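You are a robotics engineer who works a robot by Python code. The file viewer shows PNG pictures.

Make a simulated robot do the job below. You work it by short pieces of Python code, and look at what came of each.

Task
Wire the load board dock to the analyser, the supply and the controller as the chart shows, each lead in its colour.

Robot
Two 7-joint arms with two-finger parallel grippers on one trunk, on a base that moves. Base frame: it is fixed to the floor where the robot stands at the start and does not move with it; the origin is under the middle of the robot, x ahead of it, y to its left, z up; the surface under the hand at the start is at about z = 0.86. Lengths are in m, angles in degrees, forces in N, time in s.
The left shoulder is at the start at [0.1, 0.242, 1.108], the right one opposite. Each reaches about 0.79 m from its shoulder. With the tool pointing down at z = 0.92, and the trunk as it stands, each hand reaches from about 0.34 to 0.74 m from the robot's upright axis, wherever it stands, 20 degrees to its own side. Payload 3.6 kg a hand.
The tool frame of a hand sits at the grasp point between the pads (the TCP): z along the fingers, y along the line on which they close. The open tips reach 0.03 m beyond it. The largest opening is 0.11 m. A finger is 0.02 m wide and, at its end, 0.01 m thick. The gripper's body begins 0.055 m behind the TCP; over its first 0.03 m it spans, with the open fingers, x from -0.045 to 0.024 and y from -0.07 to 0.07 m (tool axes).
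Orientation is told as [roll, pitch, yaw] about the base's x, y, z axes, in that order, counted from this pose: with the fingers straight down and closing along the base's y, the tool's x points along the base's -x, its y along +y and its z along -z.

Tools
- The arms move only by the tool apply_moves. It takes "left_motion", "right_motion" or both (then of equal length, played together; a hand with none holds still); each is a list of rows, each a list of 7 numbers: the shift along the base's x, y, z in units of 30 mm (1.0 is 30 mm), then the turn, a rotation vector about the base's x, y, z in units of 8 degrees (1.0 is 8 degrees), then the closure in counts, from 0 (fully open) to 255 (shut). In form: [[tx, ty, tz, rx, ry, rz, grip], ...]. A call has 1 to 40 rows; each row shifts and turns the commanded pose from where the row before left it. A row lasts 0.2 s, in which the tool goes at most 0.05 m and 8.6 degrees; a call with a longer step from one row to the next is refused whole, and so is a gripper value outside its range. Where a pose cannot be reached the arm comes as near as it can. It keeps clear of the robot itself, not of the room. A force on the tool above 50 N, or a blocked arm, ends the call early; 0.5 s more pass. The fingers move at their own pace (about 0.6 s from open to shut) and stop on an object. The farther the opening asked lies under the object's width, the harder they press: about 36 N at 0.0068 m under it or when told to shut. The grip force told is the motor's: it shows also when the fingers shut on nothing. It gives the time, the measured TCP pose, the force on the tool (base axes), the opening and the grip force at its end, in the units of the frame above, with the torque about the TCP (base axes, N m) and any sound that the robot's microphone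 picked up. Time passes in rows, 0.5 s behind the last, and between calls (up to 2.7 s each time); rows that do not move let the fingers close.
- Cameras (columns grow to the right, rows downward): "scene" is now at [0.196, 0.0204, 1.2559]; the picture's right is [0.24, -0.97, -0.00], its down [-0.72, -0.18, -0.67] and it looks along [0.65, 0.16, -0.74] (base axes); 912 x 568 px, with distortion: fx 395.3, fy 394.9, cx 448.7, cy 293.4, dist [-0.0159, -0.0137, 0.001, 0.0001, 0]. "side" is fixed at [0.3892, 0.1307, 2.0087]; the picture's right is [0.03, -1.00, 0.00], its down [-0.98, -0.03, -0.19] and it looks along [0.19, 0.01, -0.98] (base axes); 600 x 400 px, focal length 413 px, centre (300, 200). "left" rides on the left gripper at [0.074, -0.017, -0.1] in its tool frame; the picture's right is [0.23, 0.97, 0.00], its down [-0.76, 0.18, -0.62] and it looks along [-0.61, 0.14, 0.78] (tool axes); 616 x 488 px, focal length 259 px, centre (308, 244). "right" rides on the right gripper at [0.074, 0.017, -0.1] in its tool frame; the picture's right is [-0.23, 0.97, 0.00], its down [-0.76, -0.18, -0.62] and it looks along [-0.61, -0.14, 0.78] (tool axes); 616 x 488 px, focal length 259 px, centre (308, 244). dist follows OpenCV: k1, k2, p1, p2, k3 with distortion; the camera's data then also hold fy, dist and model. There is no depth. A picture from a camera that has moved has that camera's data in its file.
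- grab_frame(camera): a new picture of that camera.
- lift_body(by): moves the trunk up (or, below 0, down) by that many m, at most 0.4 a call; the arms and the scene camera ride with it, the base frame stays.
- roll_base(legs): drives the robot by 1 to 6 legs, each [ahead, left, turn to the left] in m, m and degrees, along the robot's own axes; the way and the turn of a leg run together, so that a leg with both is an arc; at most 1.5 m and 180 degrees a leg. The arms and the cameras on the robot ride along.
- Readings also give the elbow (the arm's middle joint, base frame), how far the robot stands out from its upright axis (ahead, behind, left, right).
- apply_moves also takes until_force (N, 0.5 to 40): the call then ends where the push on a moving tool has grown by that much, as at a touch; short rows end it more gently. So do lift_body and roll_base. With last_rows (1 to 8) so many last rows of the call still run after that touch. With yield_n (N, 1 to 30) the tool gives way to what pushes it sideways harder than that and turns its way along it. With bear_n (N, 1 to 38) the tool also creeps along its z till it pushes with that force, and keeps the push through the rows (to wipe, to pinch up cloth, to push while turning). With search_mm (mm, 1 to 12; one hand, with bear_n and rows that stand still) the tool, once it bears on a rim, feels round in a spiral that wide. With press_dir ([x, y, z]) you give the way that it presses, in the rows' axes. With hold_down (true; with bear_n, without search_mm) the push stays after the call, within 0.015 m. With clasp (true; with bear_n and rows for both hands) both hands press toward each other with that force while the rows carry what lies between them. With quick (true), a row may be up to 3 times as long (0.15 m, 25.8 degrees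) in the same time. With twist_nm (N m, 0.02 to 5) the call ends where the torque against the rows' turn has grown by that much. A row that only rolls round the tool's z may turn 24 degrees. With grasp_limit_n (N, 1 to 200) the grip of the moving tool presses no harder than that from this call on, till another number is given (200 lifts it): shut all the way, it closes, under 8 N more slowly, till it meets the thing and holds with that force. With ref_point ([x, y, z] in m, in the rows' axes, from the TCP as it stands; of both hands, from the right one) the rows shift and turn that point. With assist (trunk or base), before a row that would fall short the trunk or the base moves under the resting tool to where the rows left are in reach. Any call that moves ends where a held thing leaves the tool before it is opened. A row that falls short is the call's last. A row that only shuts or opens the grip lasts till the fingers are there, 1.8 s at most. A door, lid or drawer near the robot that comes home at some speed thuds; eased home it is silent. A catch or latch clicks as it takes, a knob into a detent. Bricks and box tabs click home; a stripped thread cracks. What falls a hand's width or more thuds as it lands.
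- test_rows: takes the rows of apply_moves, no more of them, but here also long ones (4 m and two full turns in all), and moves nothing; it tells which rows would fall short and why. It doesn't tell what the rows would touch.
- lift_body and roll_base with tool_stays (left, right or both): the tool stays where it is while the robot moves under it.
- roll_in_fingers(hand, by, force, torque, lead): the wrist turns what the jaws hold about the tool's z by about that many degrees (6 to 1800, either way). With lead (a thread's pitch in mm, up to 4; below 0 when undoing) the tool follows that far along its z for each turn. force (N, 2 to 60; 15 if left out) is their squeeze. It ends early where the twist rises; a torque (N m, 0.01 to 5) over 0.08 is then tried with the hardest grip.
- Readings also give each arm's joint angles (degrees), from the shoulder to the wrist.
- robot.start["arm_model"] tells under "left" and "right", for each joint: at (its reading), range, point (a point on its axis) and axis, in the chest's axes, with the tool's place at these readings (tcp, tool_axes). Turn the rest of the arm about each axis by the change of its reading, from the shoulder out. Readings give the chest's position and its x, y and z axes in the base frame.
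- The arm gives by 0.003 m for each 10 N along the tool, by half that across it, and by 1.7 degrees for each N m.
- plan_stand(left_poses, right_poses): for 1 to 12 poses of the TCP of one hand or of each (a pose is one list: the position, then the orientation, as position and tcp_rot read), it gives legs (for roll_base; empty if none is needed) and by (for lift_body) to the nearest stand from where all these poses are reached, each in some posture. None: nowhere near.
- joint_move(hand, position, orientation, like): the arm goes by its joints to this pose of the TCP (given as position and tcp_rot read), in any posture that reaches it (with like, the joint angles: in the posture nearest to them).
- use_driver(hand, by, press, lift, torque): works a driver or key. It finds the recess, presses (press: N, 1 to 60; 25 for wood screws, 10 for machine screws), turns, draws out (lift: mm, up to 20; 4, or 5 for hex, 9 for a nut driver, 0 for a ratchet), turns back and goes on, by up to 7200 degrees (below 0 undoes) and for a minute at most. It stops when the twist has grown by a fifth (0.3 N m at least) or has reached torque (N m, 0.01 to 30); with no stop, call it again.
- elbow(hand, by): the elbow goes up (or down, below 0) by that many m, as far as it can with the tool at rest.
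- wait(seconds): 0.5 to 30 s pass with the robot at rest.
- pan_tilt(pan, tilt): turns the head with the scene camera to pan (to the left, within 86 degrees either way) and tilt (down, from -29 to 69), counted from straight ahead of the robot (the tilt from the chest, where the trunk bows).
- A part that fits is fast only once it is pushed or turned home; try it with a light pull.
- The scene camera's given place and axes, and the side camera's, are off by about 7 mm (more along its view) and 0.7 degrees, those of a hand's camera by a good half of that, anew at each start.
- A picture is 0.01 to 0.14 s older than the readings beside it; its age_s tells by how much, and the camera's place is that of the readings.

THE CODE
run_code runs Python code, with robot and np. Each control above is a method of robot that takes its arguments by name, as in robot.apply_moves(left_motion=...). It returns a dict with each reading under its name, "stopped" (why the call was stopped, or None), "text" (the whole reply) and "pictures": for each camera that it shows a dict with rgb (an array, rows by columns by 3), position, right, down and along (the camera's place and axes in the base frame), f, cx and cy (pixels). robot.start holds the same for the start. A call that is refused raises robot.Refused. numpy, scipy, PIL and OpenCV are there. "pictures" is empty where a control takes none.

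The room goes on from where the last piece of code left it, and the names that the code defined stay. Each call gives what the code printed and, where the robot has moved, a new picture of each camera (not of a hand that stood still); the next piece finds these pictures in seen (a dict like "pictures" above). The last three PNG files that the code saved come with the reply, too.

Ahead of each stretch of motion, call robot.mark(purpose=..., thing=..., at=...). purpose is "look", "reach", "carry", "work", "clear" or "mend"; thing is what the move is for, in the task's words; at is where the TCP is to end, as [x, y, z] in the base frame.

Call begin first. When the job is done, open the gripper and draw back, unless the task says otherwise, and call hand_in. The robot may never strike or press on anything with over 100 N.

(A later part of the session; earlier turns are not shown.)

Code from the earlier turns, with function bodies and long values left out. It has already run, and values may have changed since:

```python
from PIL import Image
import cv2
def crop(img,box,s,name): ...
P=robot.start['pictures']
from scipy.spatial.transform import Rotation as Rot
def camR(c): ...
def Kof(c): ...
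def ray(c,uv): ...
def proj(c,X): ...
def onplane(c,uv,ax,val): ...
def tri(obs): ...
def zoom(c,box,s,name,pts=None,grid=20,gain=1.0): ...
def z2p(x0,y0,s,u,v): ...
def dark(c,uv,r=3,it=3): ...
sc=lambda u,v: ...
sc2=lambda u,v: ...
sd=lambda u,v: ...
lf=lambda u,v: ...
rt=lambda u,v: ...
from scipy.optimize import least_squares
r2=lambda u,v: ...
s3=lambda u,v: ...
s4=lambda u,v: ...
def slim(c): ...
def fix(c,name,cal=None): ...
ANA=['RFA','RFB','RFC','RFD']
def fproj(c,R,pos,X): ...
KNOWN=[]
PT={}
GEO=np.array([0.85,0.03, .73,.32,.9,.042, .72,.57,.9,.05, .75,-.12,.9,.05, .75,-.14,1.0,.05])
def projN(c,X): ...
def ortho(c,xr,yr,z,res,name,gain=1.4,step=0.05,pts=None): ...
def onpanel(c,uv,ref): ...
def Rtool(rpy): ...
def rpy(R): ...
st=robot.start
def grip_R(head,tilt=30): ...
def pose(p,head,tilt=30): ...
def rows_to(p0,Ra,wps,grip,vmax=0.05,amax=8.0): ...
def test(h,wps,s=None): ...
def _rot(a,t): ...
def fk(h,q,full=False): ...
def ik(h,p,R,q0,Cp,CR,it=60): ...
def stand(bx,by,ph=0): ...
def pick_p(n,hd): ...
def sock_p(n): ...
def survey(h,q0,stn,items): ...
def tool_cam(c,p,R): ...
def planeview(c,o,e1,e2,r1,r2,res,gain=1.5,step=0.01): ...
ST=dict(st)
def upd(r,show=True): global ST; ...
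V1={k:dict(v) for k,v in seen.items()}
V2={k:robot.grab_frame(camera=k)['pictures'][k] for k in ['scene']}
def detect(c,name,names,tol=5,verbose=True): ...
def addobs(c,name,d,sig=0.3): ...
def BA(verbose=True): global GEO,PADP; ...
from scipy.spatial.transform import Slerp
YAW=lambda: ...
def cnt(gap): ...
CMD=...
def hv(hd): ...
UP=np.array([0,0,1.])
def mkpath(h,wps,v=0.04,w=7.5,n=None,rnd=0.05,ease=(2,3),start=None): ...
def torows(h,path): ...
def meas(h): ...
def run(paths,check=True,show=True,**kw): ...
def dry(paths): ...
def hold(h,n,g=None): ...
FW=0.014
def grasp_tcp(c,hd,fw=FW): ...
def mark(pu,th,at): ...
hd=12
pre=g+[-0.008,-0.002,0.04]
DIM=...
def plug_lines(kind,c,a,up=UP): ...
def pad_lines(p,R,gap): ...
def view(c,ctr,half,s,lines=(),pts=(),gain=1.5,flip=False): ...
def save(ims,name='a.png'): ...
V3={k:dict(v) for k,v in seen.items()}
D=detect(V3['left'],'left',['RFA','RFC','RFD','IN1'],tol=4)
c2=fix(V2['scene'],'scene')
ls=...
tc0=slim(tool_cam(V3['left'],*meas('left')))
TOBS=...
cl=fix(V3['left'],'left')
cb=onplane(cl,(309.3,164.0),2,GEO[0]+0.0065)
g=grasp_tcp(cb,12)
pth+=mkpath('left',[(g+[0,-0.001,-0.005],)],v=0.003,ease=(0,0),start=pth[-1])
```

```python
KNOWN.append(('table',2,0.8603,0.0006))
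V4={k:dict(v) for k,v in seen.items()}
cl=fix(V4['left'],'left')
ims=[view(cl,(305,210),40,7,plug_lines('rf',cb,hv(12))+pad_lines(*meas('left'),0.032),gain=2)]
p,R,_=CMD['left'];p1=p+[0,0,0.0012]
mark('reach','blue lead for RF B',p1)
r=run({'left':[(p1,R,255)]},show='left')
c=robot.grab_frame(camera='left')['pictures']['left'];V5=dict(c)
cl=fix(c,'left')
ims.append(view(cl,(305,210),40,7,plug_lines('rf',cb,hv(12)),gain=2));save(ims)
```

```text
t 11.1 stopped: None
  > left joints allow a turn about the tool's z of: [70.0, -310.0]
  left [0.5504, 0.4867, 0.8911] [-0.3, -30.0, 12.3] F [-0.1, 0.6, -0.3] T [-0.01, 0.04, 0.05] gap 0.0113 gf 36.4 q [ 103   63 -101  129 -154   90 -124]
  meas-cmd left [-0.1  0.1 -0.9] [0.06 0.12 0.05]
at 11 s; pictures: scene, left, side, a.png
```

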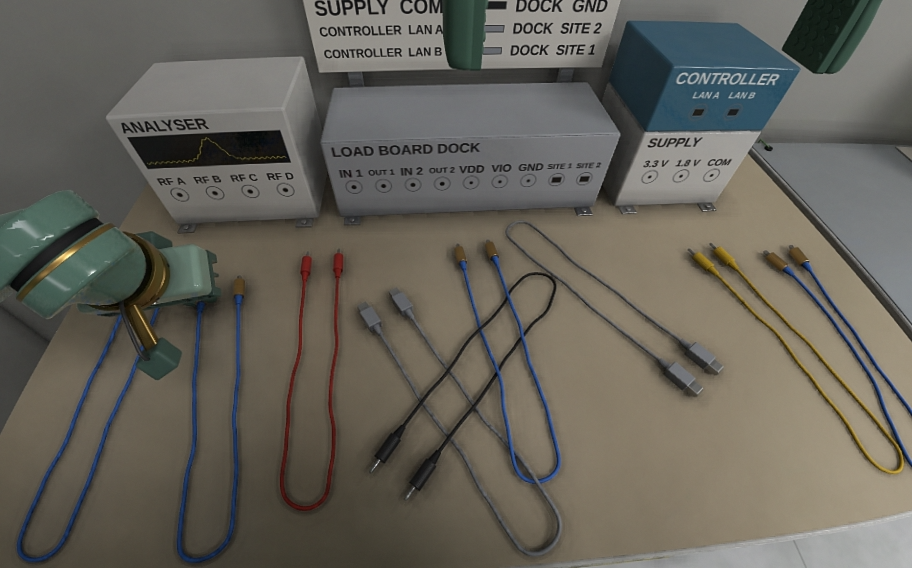

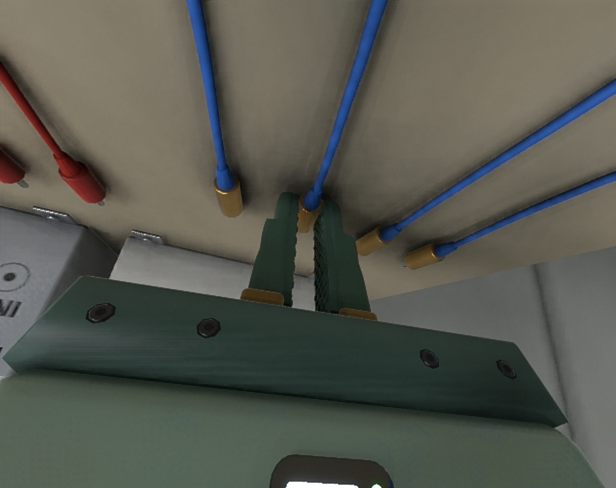

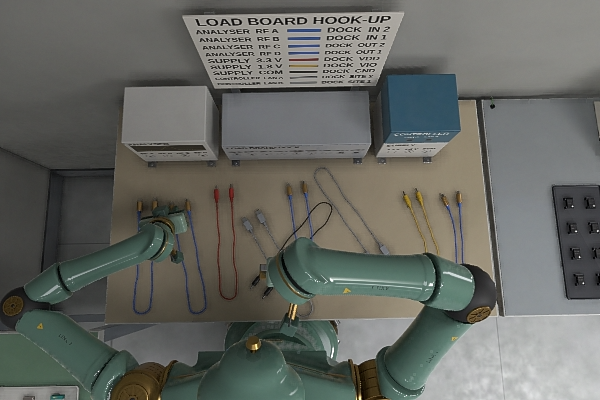

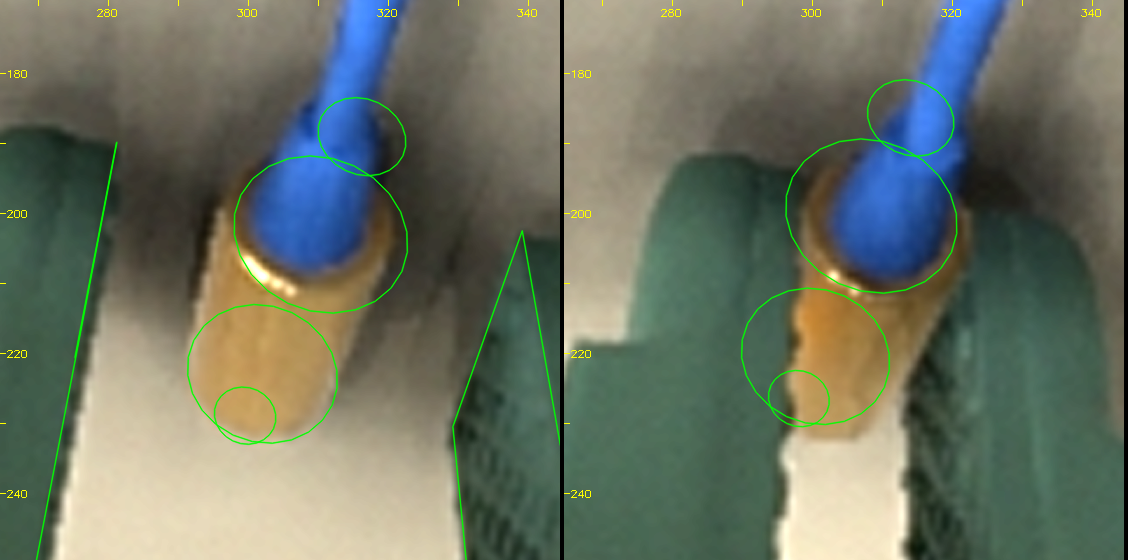

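```python
g1=robot.grab_frame(camera='left');print([k for k in g1 if k!='pictures']);print(g1['text'][:600])
for nm,c,p,R in [('start',P['left'],st['left_position'],st['left_tcp_rot']),('V1',V1['left'],[0.3517, 0.3811, 1.2695],[-0.1, 0.0, 1.8]),('V3',V3['left'],[0.5466, 0.4869, 0.9281],[-0.5, -30.0, 12.4]),('V4',V4['left'],[0.5505, 0.4866, 0.8908],[-0.4, -30.1, 12.3]),('V5',V5,ST['left_position'],ST['left_tcp_rot']),('seen',seen['left'],ST['left_position'],ST['left_tcp_rot']),('g1',g1['pictures']['left'],ST['left_position'],ST['left_tcp_rot'])]:
    t=tool_cam(c,np.array(p),Rtool(R));print(nm,c['position'],t['position'],t['right'],t['along'])
for nm,c,p,R in [('start',P['right'],st['right_position'],st['right_tcp_rot']),('V1',V1['right'],[0.3956, 0.1278, 1.2362],[0.0, 0.1, 1.7])]:
    t=tool_cam(c,np.array(p),Rtool(R));print(nm,c['position'],t['position'],t['right'],t['along'])
def fkw(h,s=None):
    s=s or ST;p,R=fk(h,s[h+'_joint angles']);C=np.array(s['chest axes']).T;return np.array(s['chest position'])+C@p,C@R
print(fkw('left')[0],rpy(fkw('left')[1]),ST['chest position'],ST['robot x, y, heading'])
```

```text
['stopped', 'text', 'taken']
taken
start [0.229  0.1564 1.3702] [ 0.0735 -0.018  -0.0999] [0.2279 0.9737 0.0015] [-0.6067  0.1407  0.7823]
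V1 [0.2783 0.362  1.3699] [ 0.074  -0.017  -0.1004] [ 0.2268  0.9739 -0.0013] [-0.6049  0.1419  0.7836]
V3 [0.4386 0.4467 0.9781] [ 0.0738 -0.0169 -0.1002] [ 0.2265  0.974  -0.0017] [-0.608   0.1428  0.781 ]
V4 [0.4433 0.4459 0.9407] [ 0.0731 -0.0176 -0.0999] [0.228  0.9736 0.0003] [-0.6071  0.142   0.782 ]
V5 [0.4418 0.4464 0.9429] [ 0.0734 -0.0168 -0.1021] [0.2275 0.9737 0.0004] [-0.6081  0.1417  0.7812]
seen [0.4418 0.4464 0.9429] [ 0.0734 -0.0168 -0.1021] [0.2275 0.9737 0.0004] [-0.6081  0.1417  0.7812]
g1 [0.4418 0.4464 0.9429] [ 0.0734 -0.0168 -0.1021] [0.2275 0.9737 0.0004] [-0.6081  0.1417  0.7812]
start [ 0.2631 -0.0657  1.3358] [ 0.0761  0.0164 -0.0997] [-0.2269  0.9739 -0.0011] [-0.6071 -0.1405  0.7822]
V1 [0.3216 0.1412 1.3352] [ 0.0737  0.0156 -0.0989] [-0.226   0.9741 -0.0002] [-0.6057 -0.1403  0.7832]
[0.5507 0.4865 0.8929] [ -0.3243 -30.0546  12.3104] [0.137, 0.2014, 1.1117] [0.059, 0.1994, 1.6]
at 11 s; pictures: none, as the robot has not moved
```

```python
def _tc(sg):
    r_=np.array([sg*0.2272,0.9738,0]);a=np.array([-0.6069,sg*0.1416,0.7821]);d=np.cross(a,r_)
    return dict(position=np.array([0.0739,-sg*0.017,-0.1]),right=r_,down=d,along=a,f=258.7,cx=308.,cy=244.)
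TC0={'left':_tc(1),'right':_tc(-1)}
print(TC0['left']['down'],TC0['right']['down'])
TOBS=[(a,TC0[a],c,d,e) for a,b,c,d,e in TOBS]
D=detect(V4['left'],'left',['IN1'],tol=4);addobs(V4['left'],'left',D,0.4)
BA()
def TC(h,c=None):
    t=fix(TC0[h],h)
    if c is not None: t['rgb']=c['rgb']
    return t
RG=grip_R(0)
A_T=RG.T@np.array([1.,0,0]);U_T=RG.T@UP
def inhand(f,dz,y=0.): return RG.T@np.array([f,y,dz])
HELD={'left':dict(kind='rf',f=0.014,dz=-0.0248,y=0.,pitch=0.)}
def held_axis(H): return A_T*np.cos(np.radians(H['pitch']))+U_T*np.sin(np.radians(H['pitch']))
def held_lines(H): return plug_lines(H['kind'],inhand(H['f'],H['dz'],H['y']),held_axis(H),U_T)
def sock_pose(h,n,back):
    """TCP pose with the pin tip `back` m in front of the panel"""
    H=HELD[h];d=DIM[H['kind']];R=grip_R(YAW(),30-H['pitch'])
    tip=inhand(H['f'],H['dz'],H['y'])+held_axis(H)*(d['L']/2+d['pl'])
    return PT[n]-hv(YAW())*back-R@tip,R
p,R=sock_pose('left','RFB',0.015)
mark('carry','blue lead to RF B',p)
p0=CMD['left'][0]
r=run({'left':mkpath('left',[(p0+[0.01,0,0.035],),(p+[-0.03,0,0.002],R),(p,R)],v=0.03)})
def pics(*names): return {k:robot.grab_frame(camera=k)['pictures'][k] for k in names}
c=pics('left')['left']
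save([view(TC('left',c),(305,215),45,8,held_lines(HELD['left']),gain=1.8),view(fix(c,'left'),(305,235),110,3.3,pts=[PT[n] for n in ANA],gain=1.5)])
```

```text
[-0.7616  0.1777 -0.6232] [-0.7616 -0.1777 -0.6232]

rms 0.35 pad [0.0001 0.0098 0.0297]
scene [-0.03 -0.2   0.75] [  2.7 -10.5  -2.1]
left [-0.42  0.2   0.38] [ 1.4 -2.4  3.3]
right [ 0.39 -0.15  0.28] [-1.3  1.6 -3.4]
side [ 0.21 -0.11 -0.4 ] [ 2.   2.1 -0. ]
table 0.8604 yaw 2.29
[[ 0.7151  0.3097  0.9149  0.041 ]
 [ 0.7054  0.5477  0.9151  0.0481]
 [ 0.7322 -0.1164  0.9147  0.048 ]
 [ 0.7331 -0.1406  1.0127  0.048 ]]
t 13.0 stopped: None
  > left joints allow a turn about the tool's z of: [30.0, -340.0]
  left [0.6586, 0.4985, 0.9398] [0.1, -29.9, 2.1] F [-0.9, 0.2, 0.1] T [-0.01, -0.03, -0.01] gap 0.0113 gf 36.3 q [ 107   54  -96  103 -136   81 -148]
  meas-cmd left [ 1.2  0.8 -0.1] [ 0.08  0.1  -0.14]
at 13 s; pictures: scene, left, side, a.png
```

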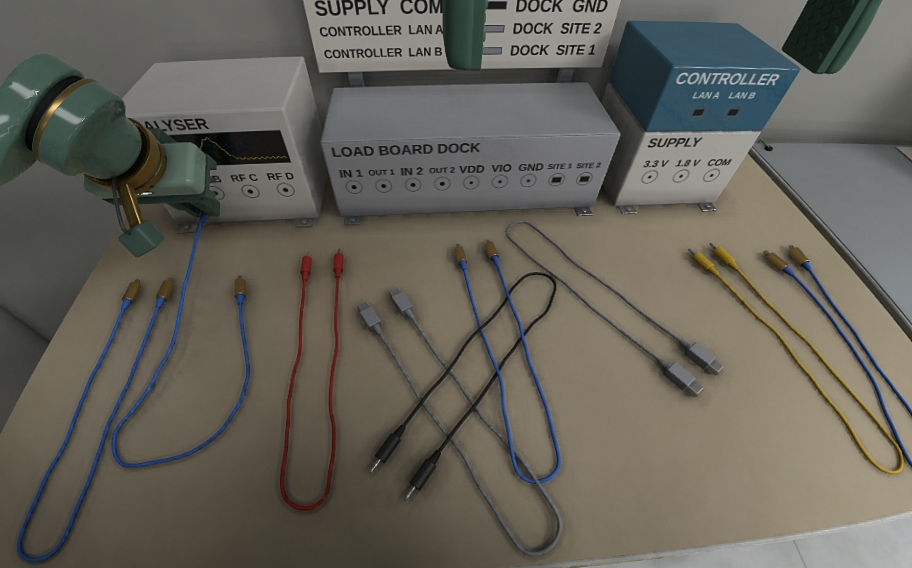

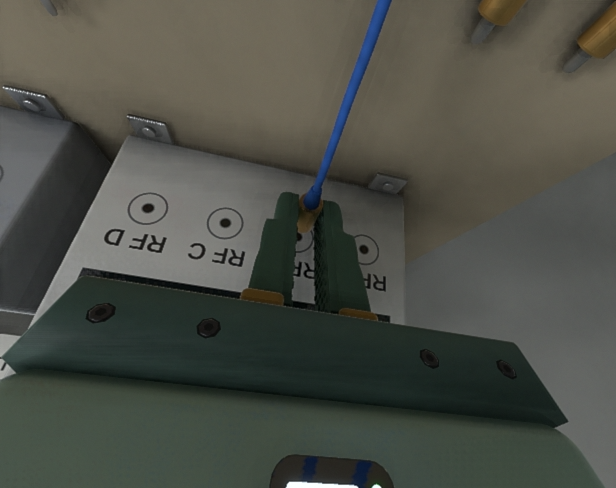

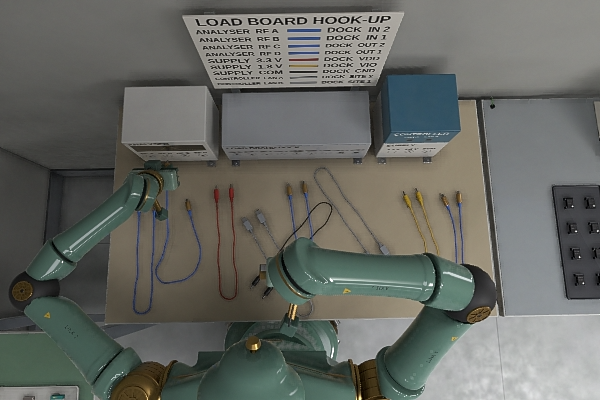

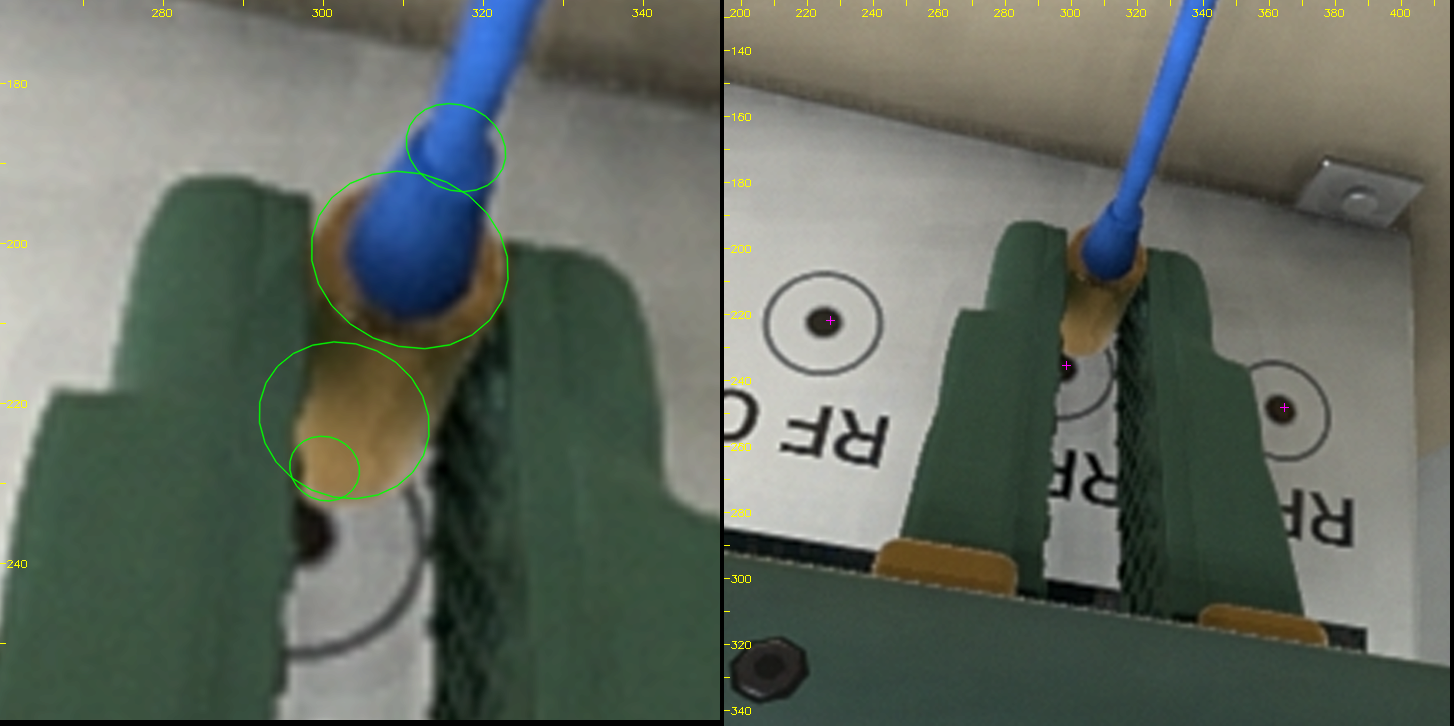

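```python
V6=dict(c)
def camworld(h,p,R,c=None):
    t=TC(h,c);w=dict(t);w['position']=p+R@t['position']
    for k in['right','down','along']: w[k]=R@t[k]
    return w
def pose_from_cam(h,c):
    R=camR(c).T@camR(TC0[h]);return np.array(c['position'])-R@TC0[h]['position'],R
def best_pose(h,c):
    p1,R1=meas(h);p2,R2=pose_from_cam(h,c)
    return (p1+p2)/2,Rot.from_matrix([R1,R2]).mean().as_matrix()
def vis_pose(h,c,D,sx=0.0008):
    p,R=best_pose(h,c)
    def res(x):
        w=camworld(h,p+x[:3],Rot.from_rotvec(x[3:]).as_matrix()@R)
        return np.r_[np.concatenate([(projN(w,PT[n])-v)/0.3 for n,v in D.items()]),x[:3]/[sx,0.002,0.002],x[3:]/np.radians(0.1)]
    s=least_squares(res,np.zeros(6),x_scale=0.001,loss='soft_l1',f_scale=2)
    return p+s.x[:3],Rot.from_rotvec(s.x[3:]).as_matrix()@R,s.x[:3],s.fun[:2*len(D)]*0.3
def tip_err(h,n,p,R):
    H=HELD[h];d=DIM[H['kind']];tip=p+R@(inhand(H['f'],H['dz'],H['y'])+held_axis(H)*(d['L']/2+d['pl']))
    return RzY().T@(tip-PT[n])
RzY=lambda:Rot.from_euler('z',YAW(),degrees=True).as_matrix()
D=detect(V6,'left',['RFA','RFC','RFD'],tol=4);addobs(V6,'left',D,0.25);BA()
pv,Rv,dx,rs=vis_pose('left',V6,D);print(dx*1000,rs,'tip err mm',tip_err('left','RFB',pv,Rv)*1000,'cmd',tip_err('left','RFB',*CMD['left'][:2])*1000)
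w=camworld('left',pv,Rv,V6)
cs=fix(seen['scene'],'scene')
save([ortho(w,(0.56,0.62),(0.52,0.60),0.8668,0.0001,None,step=0.01,gain=1.8,pts=[PT['b1a'],PT['b1b']]),planeview(w,PT['RFC'],-np.cross(UP,hv(YAW())),-UP,(-0.015,0.015),(-0.015,0.015),0.00005,step=0.005)])
ortho(cs,(0.25,0.75),(0.25,0.68),0.8625,0.0007,'b.png')
```

```text
RFA [-3.8  1.3]; RFC [-1.9  0.7]; RFD [-2.   0.7]; 
rms 0.40 pad [0.0001 0.0098 0.0297]
scene [-0.06 -0.26  0.69] [  2.8 -10.6  -1.9]
left [-0.37  0.25  0.39] [ 1.5 -2.5  3.3]
right [ 0.44 -0.1   0.22] [-1.2  1.5 -3.4]
side [ 0.18 -0.13 -0.48] [ 2.3  2.2 -0.2]
table 0.8604 yaw 2.18
[[ 0.7159  0.309   0.9151  0.041 ]
 [ 0.7067  0.5472  0.9152  0.0481]
 [ 0.7322 -0.1172  0.9151  0.048 ]
 [ 0.733  -0.1414  1.0129  0.0479]]
[-0.9748  0.3094  0.5265] [ 0.3657 -0.3542 -0.5414  0.158   0.1315  0.1092] tip err mm [-16.0361   0.8338   0.9184] cmd [-16.141    0.5738  -0.0994]
at 13 s; pictures: a.png, b.png
```

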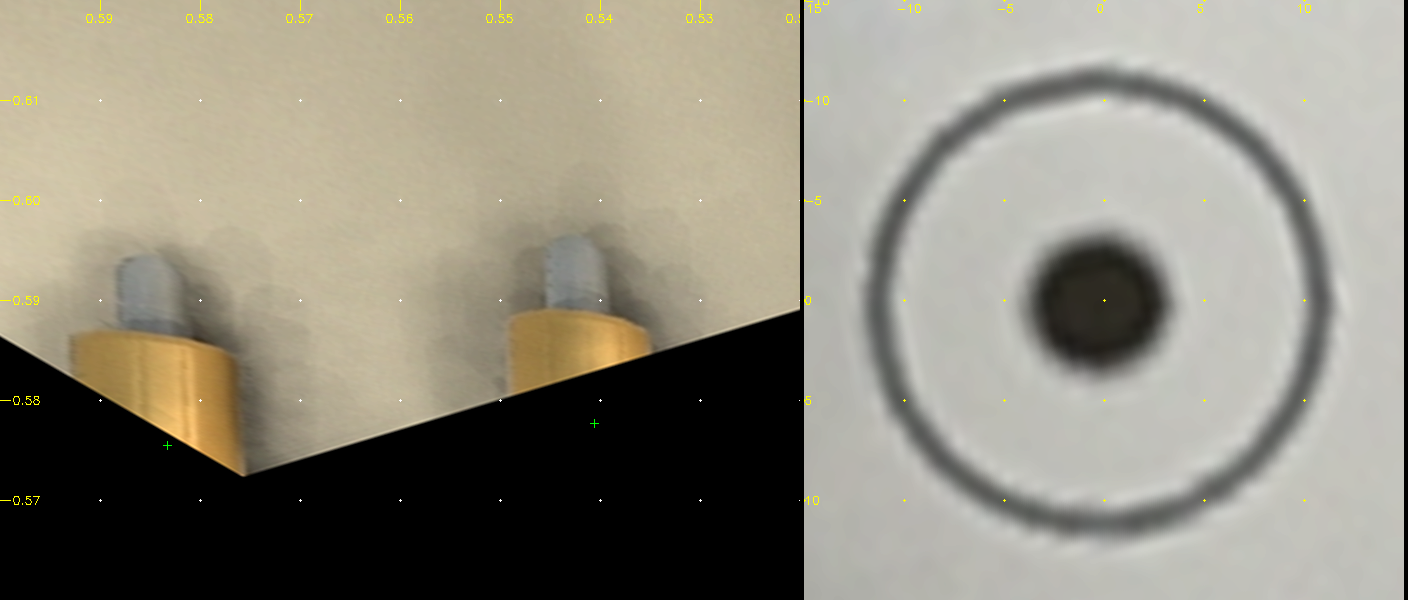

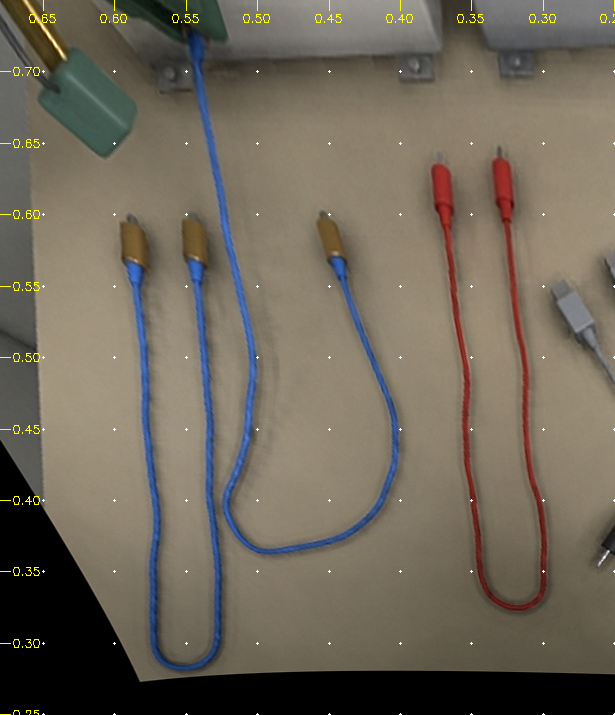

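```python
def push_path(h,e,depth,over=0.004,slow=0.0012):
    """e: present tip error (panel axes); goes on the axis, then in"""
    p,R,g=CMD[h];a=hv(YAW());p_ax=p-RzY()@np.array([0,e[1],e[2]])
    p1=p_ax+a*(-e[0]-0.0025)
    pth=mkpath(h,[(p_ax+a*(-e[0]-0.0025)*0.6,),(p1,)],v=0.005,ease=(0,0))
    n=int(np.ceil((0.0025+depth+over)/slow))
    return pth+[(p1+a*slow*(i+1),R,g) for i in range(n)]
e=np.array([-0.016,0.0007,0.0006])
pth=push_path('left',e,0.009)
mark('work','blue lead into RF B',pth[-1][0]-hv(YAW())*0.004)
r=run({'left':pth},until_force=12)
print('tip',tip_err('left','RFB',*meas('left'))*1000)
c=pics('left')['left']
D=detect(c,'left',['RFA','RFC','RFD'],tol=4);pv,Rv,dx,rs=vis_pose('left',c,D);print(dx*1000,rs,'tip err mm',tip_err('left','RFB',pv,Rv)*1000)
save([view(TC('left',c),(305,215),45,8,held_lines(HELD['left']),gain=1.8),view(TC('left',c),(305,215),45,8,gain=1.8)])
```

```text
t 15.9 stopped: stopped in row 12 (left hand): the force on the tool changed by as much as was asked; the commanded pose now lies on the row's line, as far along as the tool got
  > left joints allow a turn about the tool's z of: [30.0, -340.0]
  > stopped in row 12 (left hand): the force on the tool changed by as much as was asked; the commanded pose now lies on the row's line, as far along as the tool got
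  left [0.6773, 0.4979, 0.9395] [0.2, -29.5, 2.4] F [-3.2, 2.0, 1.3] T [0.06, -0.02, 0.1] gap 0.0113 gf 36.3 q [ 107   51  -96   98 -134   81 -150]
tip [ 3.5603  0.2241 -0.791 ]
RFA [1.8 0.2]; RFC [ 0.8 -0.1]; RFD [ 0.5 -0.2]; 
[ 0.6909 -0.5005  0.2246] [-0.1006 -0.0066  0.0834  0.0466 -0.0104 -0.0194] tip err mm [ 3.9446 -0.1288  0.0179]
at 16 s; pictures: scene, left, side, a.png
```

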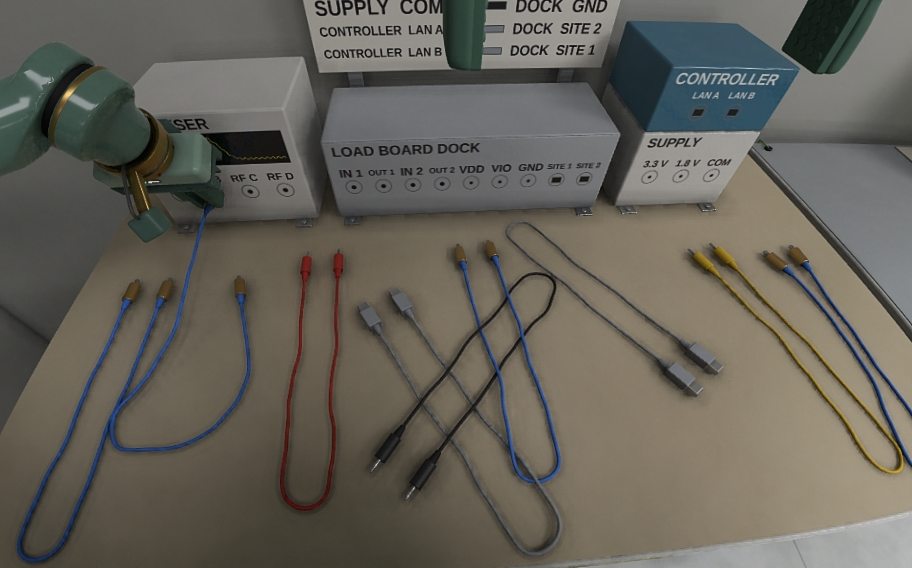

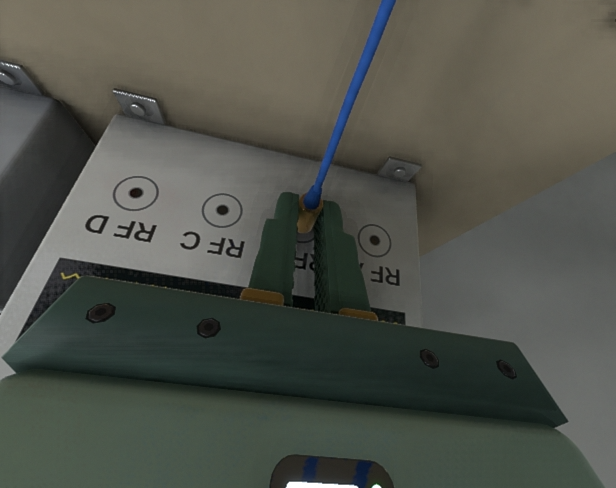

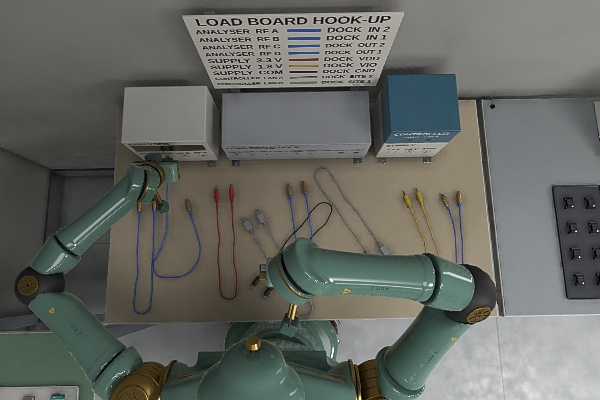

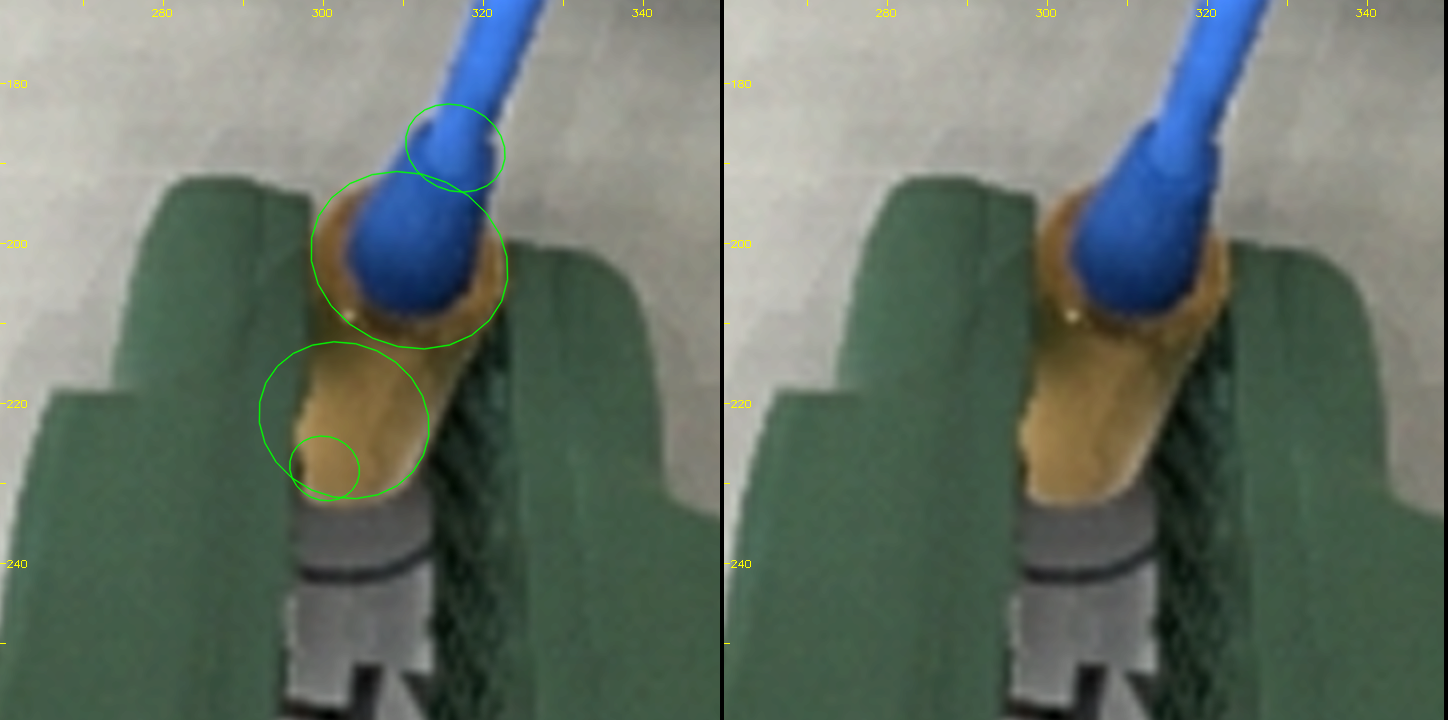

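```python
p,R,g=CMD['left'];a=hv(YAW())
pth=[(p+a*0.0012*(i+1)+[0,0.0002,0],R,g) for i in range(10)]
mark('work','blue lead into RF B',p+a*0.005)
r=run({'left':pth},until_force=24)
print('tip',tip_err('left','RFB',*meas('left'))*1000)
c=pics('left')['left']
D=detect(c,'left',['RFA','RFC','RFD'],tol=4);pv,Rv,dx,rs=vis_pose('left',c,D);print(dx*1000,rs,'tip err mm',tip_err('left','RFB',pv,Rv)*1000)
save([view(TC('left',c),(305,215),45,6,held_lines(HELD['left']),gain=1.8)])
```

```text
t 18.2 stopped: None
  > left joints allow a turn about the tool's z of: [30.0, -350.0]
  > heard: snap
  left [0.6807, 0.4981, 0.9408] [0.1, -28.6, 2.3] F [-22.1, 3.2, 0.1] T [0.08, 0.52, 0.11] gap 0.0113 gf 36.0 q [ 107   50  -96   96 -133   81 -152]
  meas-cmd left [-8.6 -0.5  1.3] [-0.12  0.9  -0.15]
tip [ 6.5674  0.1649 -0.0344]
RFA [ 3.6 -1.4]; RFC [ 2.7 -1.6]; RFD [ 2.4 -1.6]; 
[ 1.2459 -0.8846  0.0897] [-0.1481  0.1049  0.0584  0.0377  0.0419 -0.1009] tip err mm [ 7.4871 -0.1022 -0.4335]
at 18 s; pictures: scene, left, side, a.png
```

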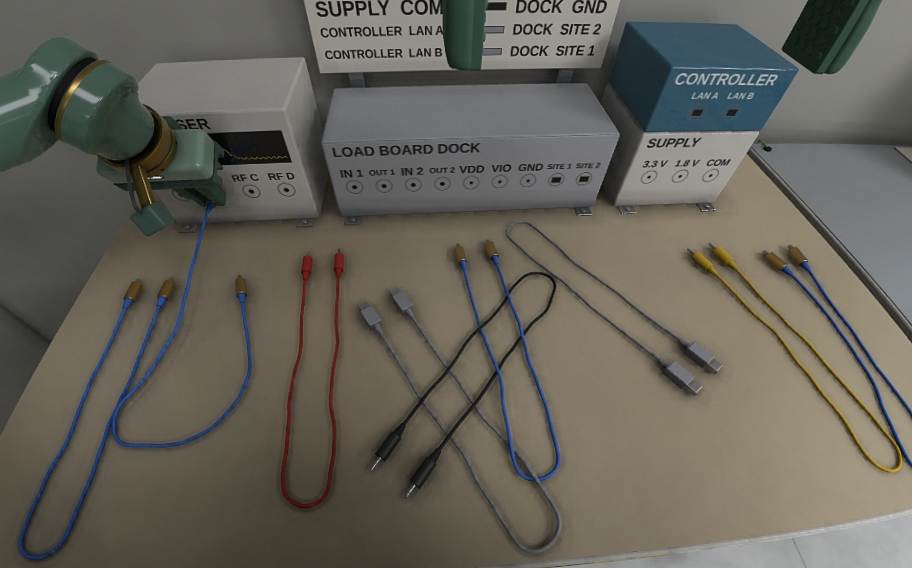

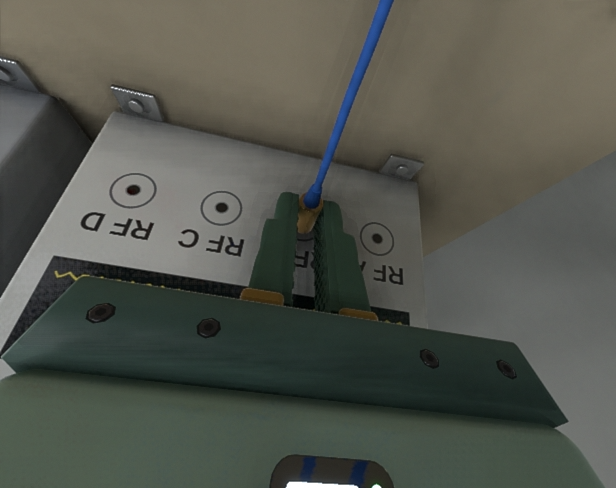

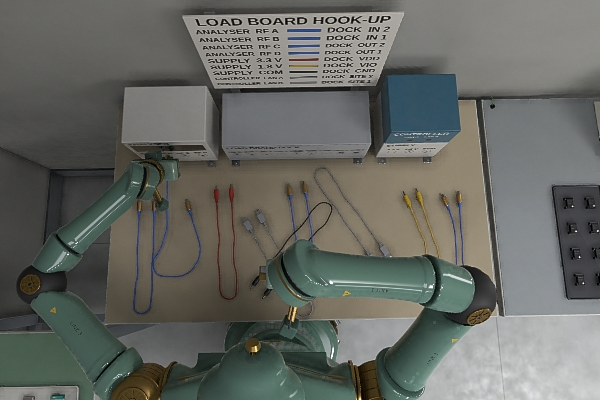

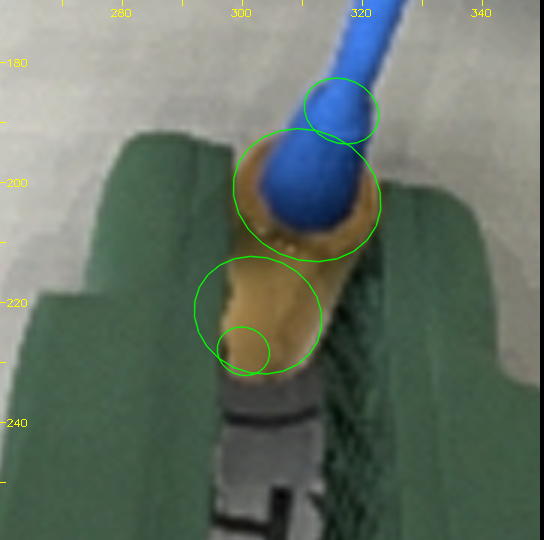

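```python
p,R,g=CMD['left'];a=hv(YAW())
pth=[(p-a*d,R,g) for d in (0.004,0.008,0.0095,0.0103,0.0103,0.0103)]
mark('work','blue lead in RF B, light pull',pth[-1][0])
r=run({'left':pth})
print('tip',tip_err('left','RFB',*meas('left'))*1000)
c=pics('left')['left']
D=detect(c,'left',['RFA','RFC','RFD'],tol=4);pv,Rv,dx,rs=vis_pose('left',c,D);print(dx*1000,rs,'tip err mm',tip_err('left','RFB',pv,Rv)*1000)
save([view(TC('left',c),(305,215),45,6,held_lines(HELD['left']),gain=1.8)])
```

```text
t 19.5 stopped: None
  > left joints allow a turn about the tool's z of: [30.0, -340.0]
  left [0.6801, 0.4975, 0.9405] [0.4, -29.9, 2.2] F [1.0, 2.5, -0.8] T [0.06, 0.0, 0.07] gap 0.0113 gf 35.7 q [ 106   51  -96   98 -134   80 -151]
  meas-cmd left [ 1.1 -0.7  1. ] [ 0.19 -0.39 -0.1 ]
tip [ 6.5177 -0.2676  0.4531]
RFA [2.1 0.3]; RFC [0.9 0.1]; RFD [0.2 0.1]; 
[ 1.0569 -0.2931 -0.5815] [-0.1231  0.0167  0.0641  0.0348  0.0259 -0.0314] tip err mm [ 7.4679 -0.1102 -0.1788]
at 20 s; pictures: scene, right, side, a.png
```

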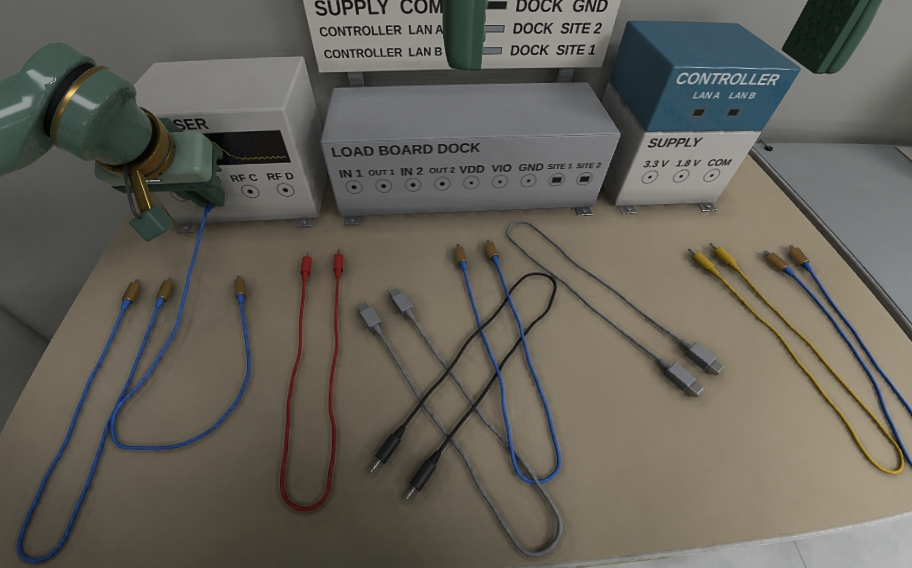

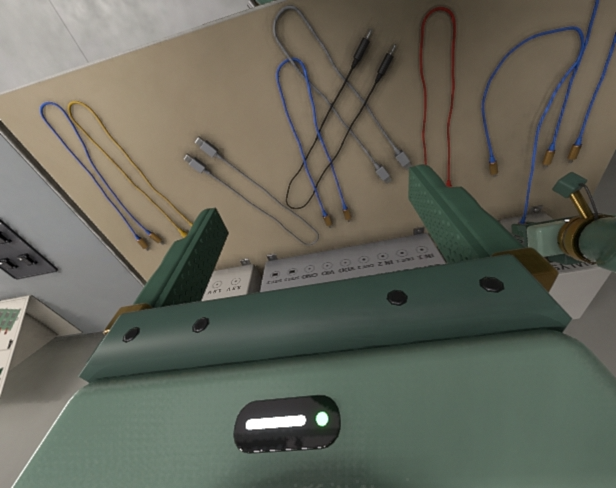

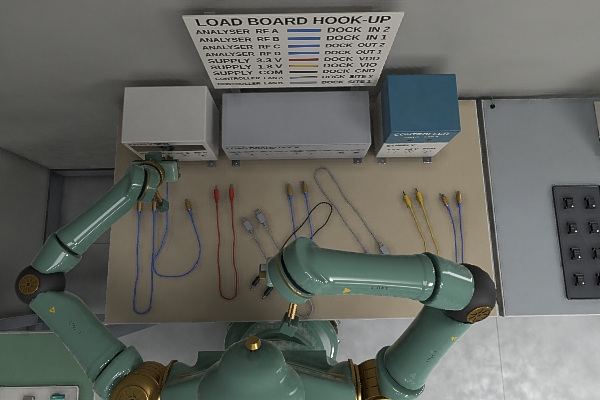

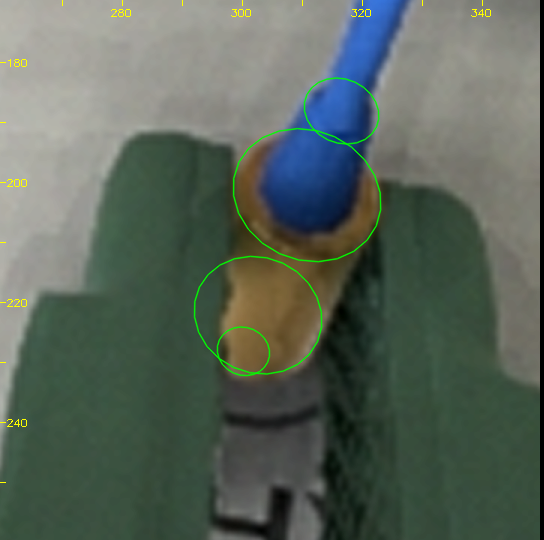

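```python
p,R,g=CMD['left']
pth=[(p-a*0.0013,R,g)]*3
mark('work','blue lead in RF B, light pull',pth[-1][0])
r=run({'left':pth})
print(r['text'])
c=pics('left')['left']
D=detect(c,'left',['RFA','RFC','RFD'],tol=4);pv,Rv,dx,rs=vis_pose('left',c,D);print(dx*1000,rs,'tip err mm',tip_err('left','RFB',pv,Rv)*1000)
# model check of the joint-space flip of the right wrist
Cw,CRw=np.array(ST['chest position']),np.array(ST['chest axes']).T
gb=grasp_tcp(PT['blk1'],148)
for tgt,hd in [(gb+[0.04,-0.03,0.14],148),(gb+[0.05,-0.1,0.2],148)]:
    qe,e,m,el=ik('right',tgt,grip_R(hd),[87,16,-84,110,129,-95,-27],Cw,CRw);print(qe.round(0),e,m)
    q0=np.array(ST['right_joint angles'])
    for f in np.linspace(0,1,9):
        pp,RR=fk('right',q0+(qe-q0)*f);print('  ',(Cw+CRw@pp).round(2),(CRw@RR)[:,2].round(2),(Cw+CRw@(pp+RR@[0.074,0.017,-0.1])).round(2))
```

```text
t 20.2 stopped: None
  > left joints allow a turn about the tool's z of: [30.0, -340.0]
  left [0.68, 0.4975, 0.9404] [0.3, -30.2, 2.1] F [5.5, 3.5, -0.7] T [0.08, -0.1, 0.1] gap 0.0113 gf 35.7 q [ 106   51  -95   98 -135   80 -150]
  meas-cmd left [ 2.3 -0.6  0.9] [ 0.11 -0.7  -0.25]
clock: 20.2
left_position: [0.68, 0.4975, 0.9404]
left_tcp_rot: [0.3, -30.2, 2.1]
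left_force: [5.5, 3.5, -0.7]
left_mean force: [5.43, 3.05, -0.12]
left_wrist_torque: [0.08, -0.1, 0.1]
left_finger_gap: 0.0113
left_grip_force: 35.7
left_joint angles: [106.4, 51.3, -95.4, 98.0, -134.7, 79.9, -150.2]
left_elbow: [0.3568, 0.6751, 1.1181]
right_position: [0.3973, 0.1275, 1.2362]
right_tcp_rot: [0.0, 0.1, 1.7]
right_force: [0.5, -0.2, 0.6]
right_mean force: [-0.29, -0.14, 0.39]
right_wrist_torque: [0.0, -0.03, 0.0]
right_finger_gap: 0.1097
right_grip_force: 0.0
right_joint angles: [148.2, 25.3, -80.1, 100.5, -93.7, 136.8, -144.9]
right_elbow: [0.368, -0.1404, 1.3191]
left joints allow a turn about the tool's z of: [30.0, -340.0]
trunk travel left (down, up): [-0.225, 0.538]
robot x, y, heading: [0.059, 0.1994, 1.6]
stands out: [0.657, 0.319, 0.536, 0.412]
chest position: [0.1364, 0.2025, 1.1115]
chest axes: [[0.9742, 0.0282, -0.224], [-0.029, 0.9996, -0.0005], [0.2239, 0.0069, 0.9746]]
head pan, tilt: [-4.1, 52.1]
RFA [1.9 0.8]; RFC [0.4 0.3]; RFD [-0.5  0.1]; 
[ 1.1509 -0.1077 -0.8114] [-0.1085 -0.0174  0.0351  0.0229  0.0432  0.009 ] tip err mm [ 7.4549 -0.095  -0.1557]
[ 103.   21.  -73.  106.  156. -110.  -21.] 2.0563740306072706e-16 8.245516801600758
   [0.4  0.13 1.24] [-0. -0. -1.] [0.32 0.14 1.34]
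   [0.36 0.19 1.23] [-0.31  0.32 -0.89] [0.32 0.17 1.35]
   [0.33 0.26 1.28] [-0.59  0.63 -0.51] [0.34 0.19 1.38]
   [0.35 0.3  1.35] [-0.55  0.83  0.01] [0.4  0.21 1.42]
   [0.44 0.32 1.37] [-0.17  0.94  0.29] [0.5  0.22 1.41]
   [0.53 0.33 1.31] [0.24 0.96 0.11] [0.58 0.22 1.32]
   [0.55 0.32 1.19] [ 0.31  0.87 -0.38] [0.59 0.2  1.21]
   [0.5  0.28 1.08] [-0.01  0.63 -0.78] [0.55 0.17 1.12]
   [0.43 0.21 1.03] [-0.42  0.27 -0.87] [0.51 0.13 1.08]
[ 115.   33.  -77.  107.  164. -115.  -26.] 0.053602446544750194 0.0
   [0.4  0.13 1.24] [-0. -0. -1.] [0.32 0.14 1.34]
   [0.36 0.19 1.24] [-0.29  0.35 -0.89] [0.32 0.16 1.35]
   [0.33 0.25 1.3 ] [-0.54  0.67 -0.5 ] [0.33 0.18 1.4 ]
   [0.36 0.28 1.38] [-0.48  0.88  0.03] [0.39 0.18 1.45]
   [0.46 0.29 1.41] [-0.06  0.95  0.31] [0.49 0.17 1.44]
   [0.55 0.28 1.35] [0.38 0.92 0.11] [0.58 0.16 1.37]
   [0.58 0.25 1.23] [ 0.46  0.8  -0.39] [0.6  0.13 1.27]
   [0.53 0.2  1.13] [ 0.14  0.57 -0.81] [0.57 0.1  1.18]
   [0.46 0.14 1.08] [-0.3   0.26 -0.92] [0.54 0.06 1.15]
at 20 s; pictures: scene, side
```

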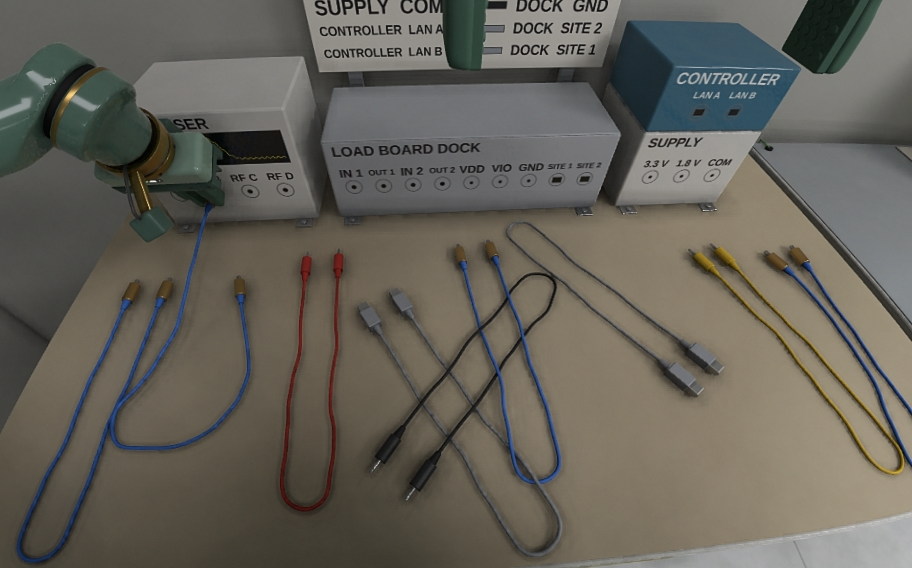

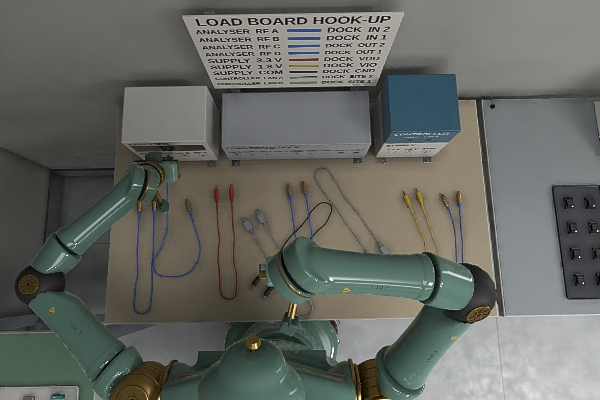

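```python
DIM['rf'].update(L=0.025,pl=0.008)
def release_path(h,wps,gap=0.026,slack=0.0015,v=0.04):
    p,R,g=CMD[h];p1=p+hv(YAW())*slack
    pth=[(p1,R,255),(p1,R,cnt(gap)),(p1,R,cnt(gap))]
    return pth+mkpath(h,[(p1-R[:,2]*0.045,)]+wps,start=pth[-1],v=v,rnd=0.025)
tgt=np.array([0.63,0.46,1.03])
mark('clear','blue lead in RF B',tgt)
r=run({'left':release_path('left',[(tgt,grip_R(4),cnt(0.03))])})
q=np.array([87,16,-84,110,129,-95,-27.])
for p,hd in [(gb+[0.02,-0.012,0.06],148),(gb,148),([0.42,0.2,1.0],125),([0.45,0.15,1.1],95),([0.48,0.08,1.2],60),([0.52,-0.1,1.25],10),([0.55,-0.2,1.25],-20),([0.55,-0.25,1.3],-20),([0.6,0,1.05],0)]:
    q,e,m,el=ik('right',p,grip_R(hd),q,Cw,CRw);print(np.round(p,2),hd,q.round(0),'%.3f %d'%(e,m),el.round(2))
```

```text
t 22.7 stopped: None
  > left joints allow a turn about the tool's z of: [30.0, -340.0]
  left [0.6287, 0.461, 1.0324] [0.1, -30.4, 3.4] F [0.4, -0.3, 0.0] T [0.0, 0.03, 0.01] gap 0.03 gf 0.0 q [ 119   52  -94  109 -133   96 -148]
  meas-cmd left [-1.3  1.   2.4] [ 0.11 -0.39 -0.55]
[0.41 0.23 0.95] 148 [  94.   20.  -79.  111.  141. -101.  -24.] 0.000 23 [ 0.47 -0.11  1.07]
[0.39 0.24 0.89] 148 [ 86.  18. -82. 112. 129. -97. -25.] 0.000 31 [ 0.46 -0.1   1.02]
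[0.42 0.2  1.  ] 125 [ 98.  29. -74. 119. 138. -95.  -5.] 0.000 25 [ 0.45 -0.16  1.09]
[0.45 0.15 1.1 ] 95 [111.  40. -67. 121. 144. -97.  23.] 0.000 20 [ 0.42 -0.21  1.15]
[0.48 0.08 1.2 ] 60 [ 127.   47.  -66.  114.  151. -109.   55.] 0.000 13 [ 0.38 -0.24  1.21]
[ 0.52 -0.1   1.25] 10 [ 146.   62.  -82.  105.  153. -132.   87.] 0.000 11 [ 0.29 -0.3   1.23]
[ 0.55 -0.2   1.25] -20 [ 151.   63.  -93.   95.  146. -141.  104.] 0.000 17 [ 0.28 -0.3   1.23]
[ 0.55 -0.25  1.3 ] -20 [ 158.   60.  -97.   80.  149. -146.   95.] 0.000 11 [ 0.28 -0.29  1.25]
[0.6  0.   1.05] 0 [ 116.   51.  -85.  118.  111. -107.  102.] 0.000 26 [ 0.38 -0.26  1.16]
at 23 s; pictures: scene, left, side
```

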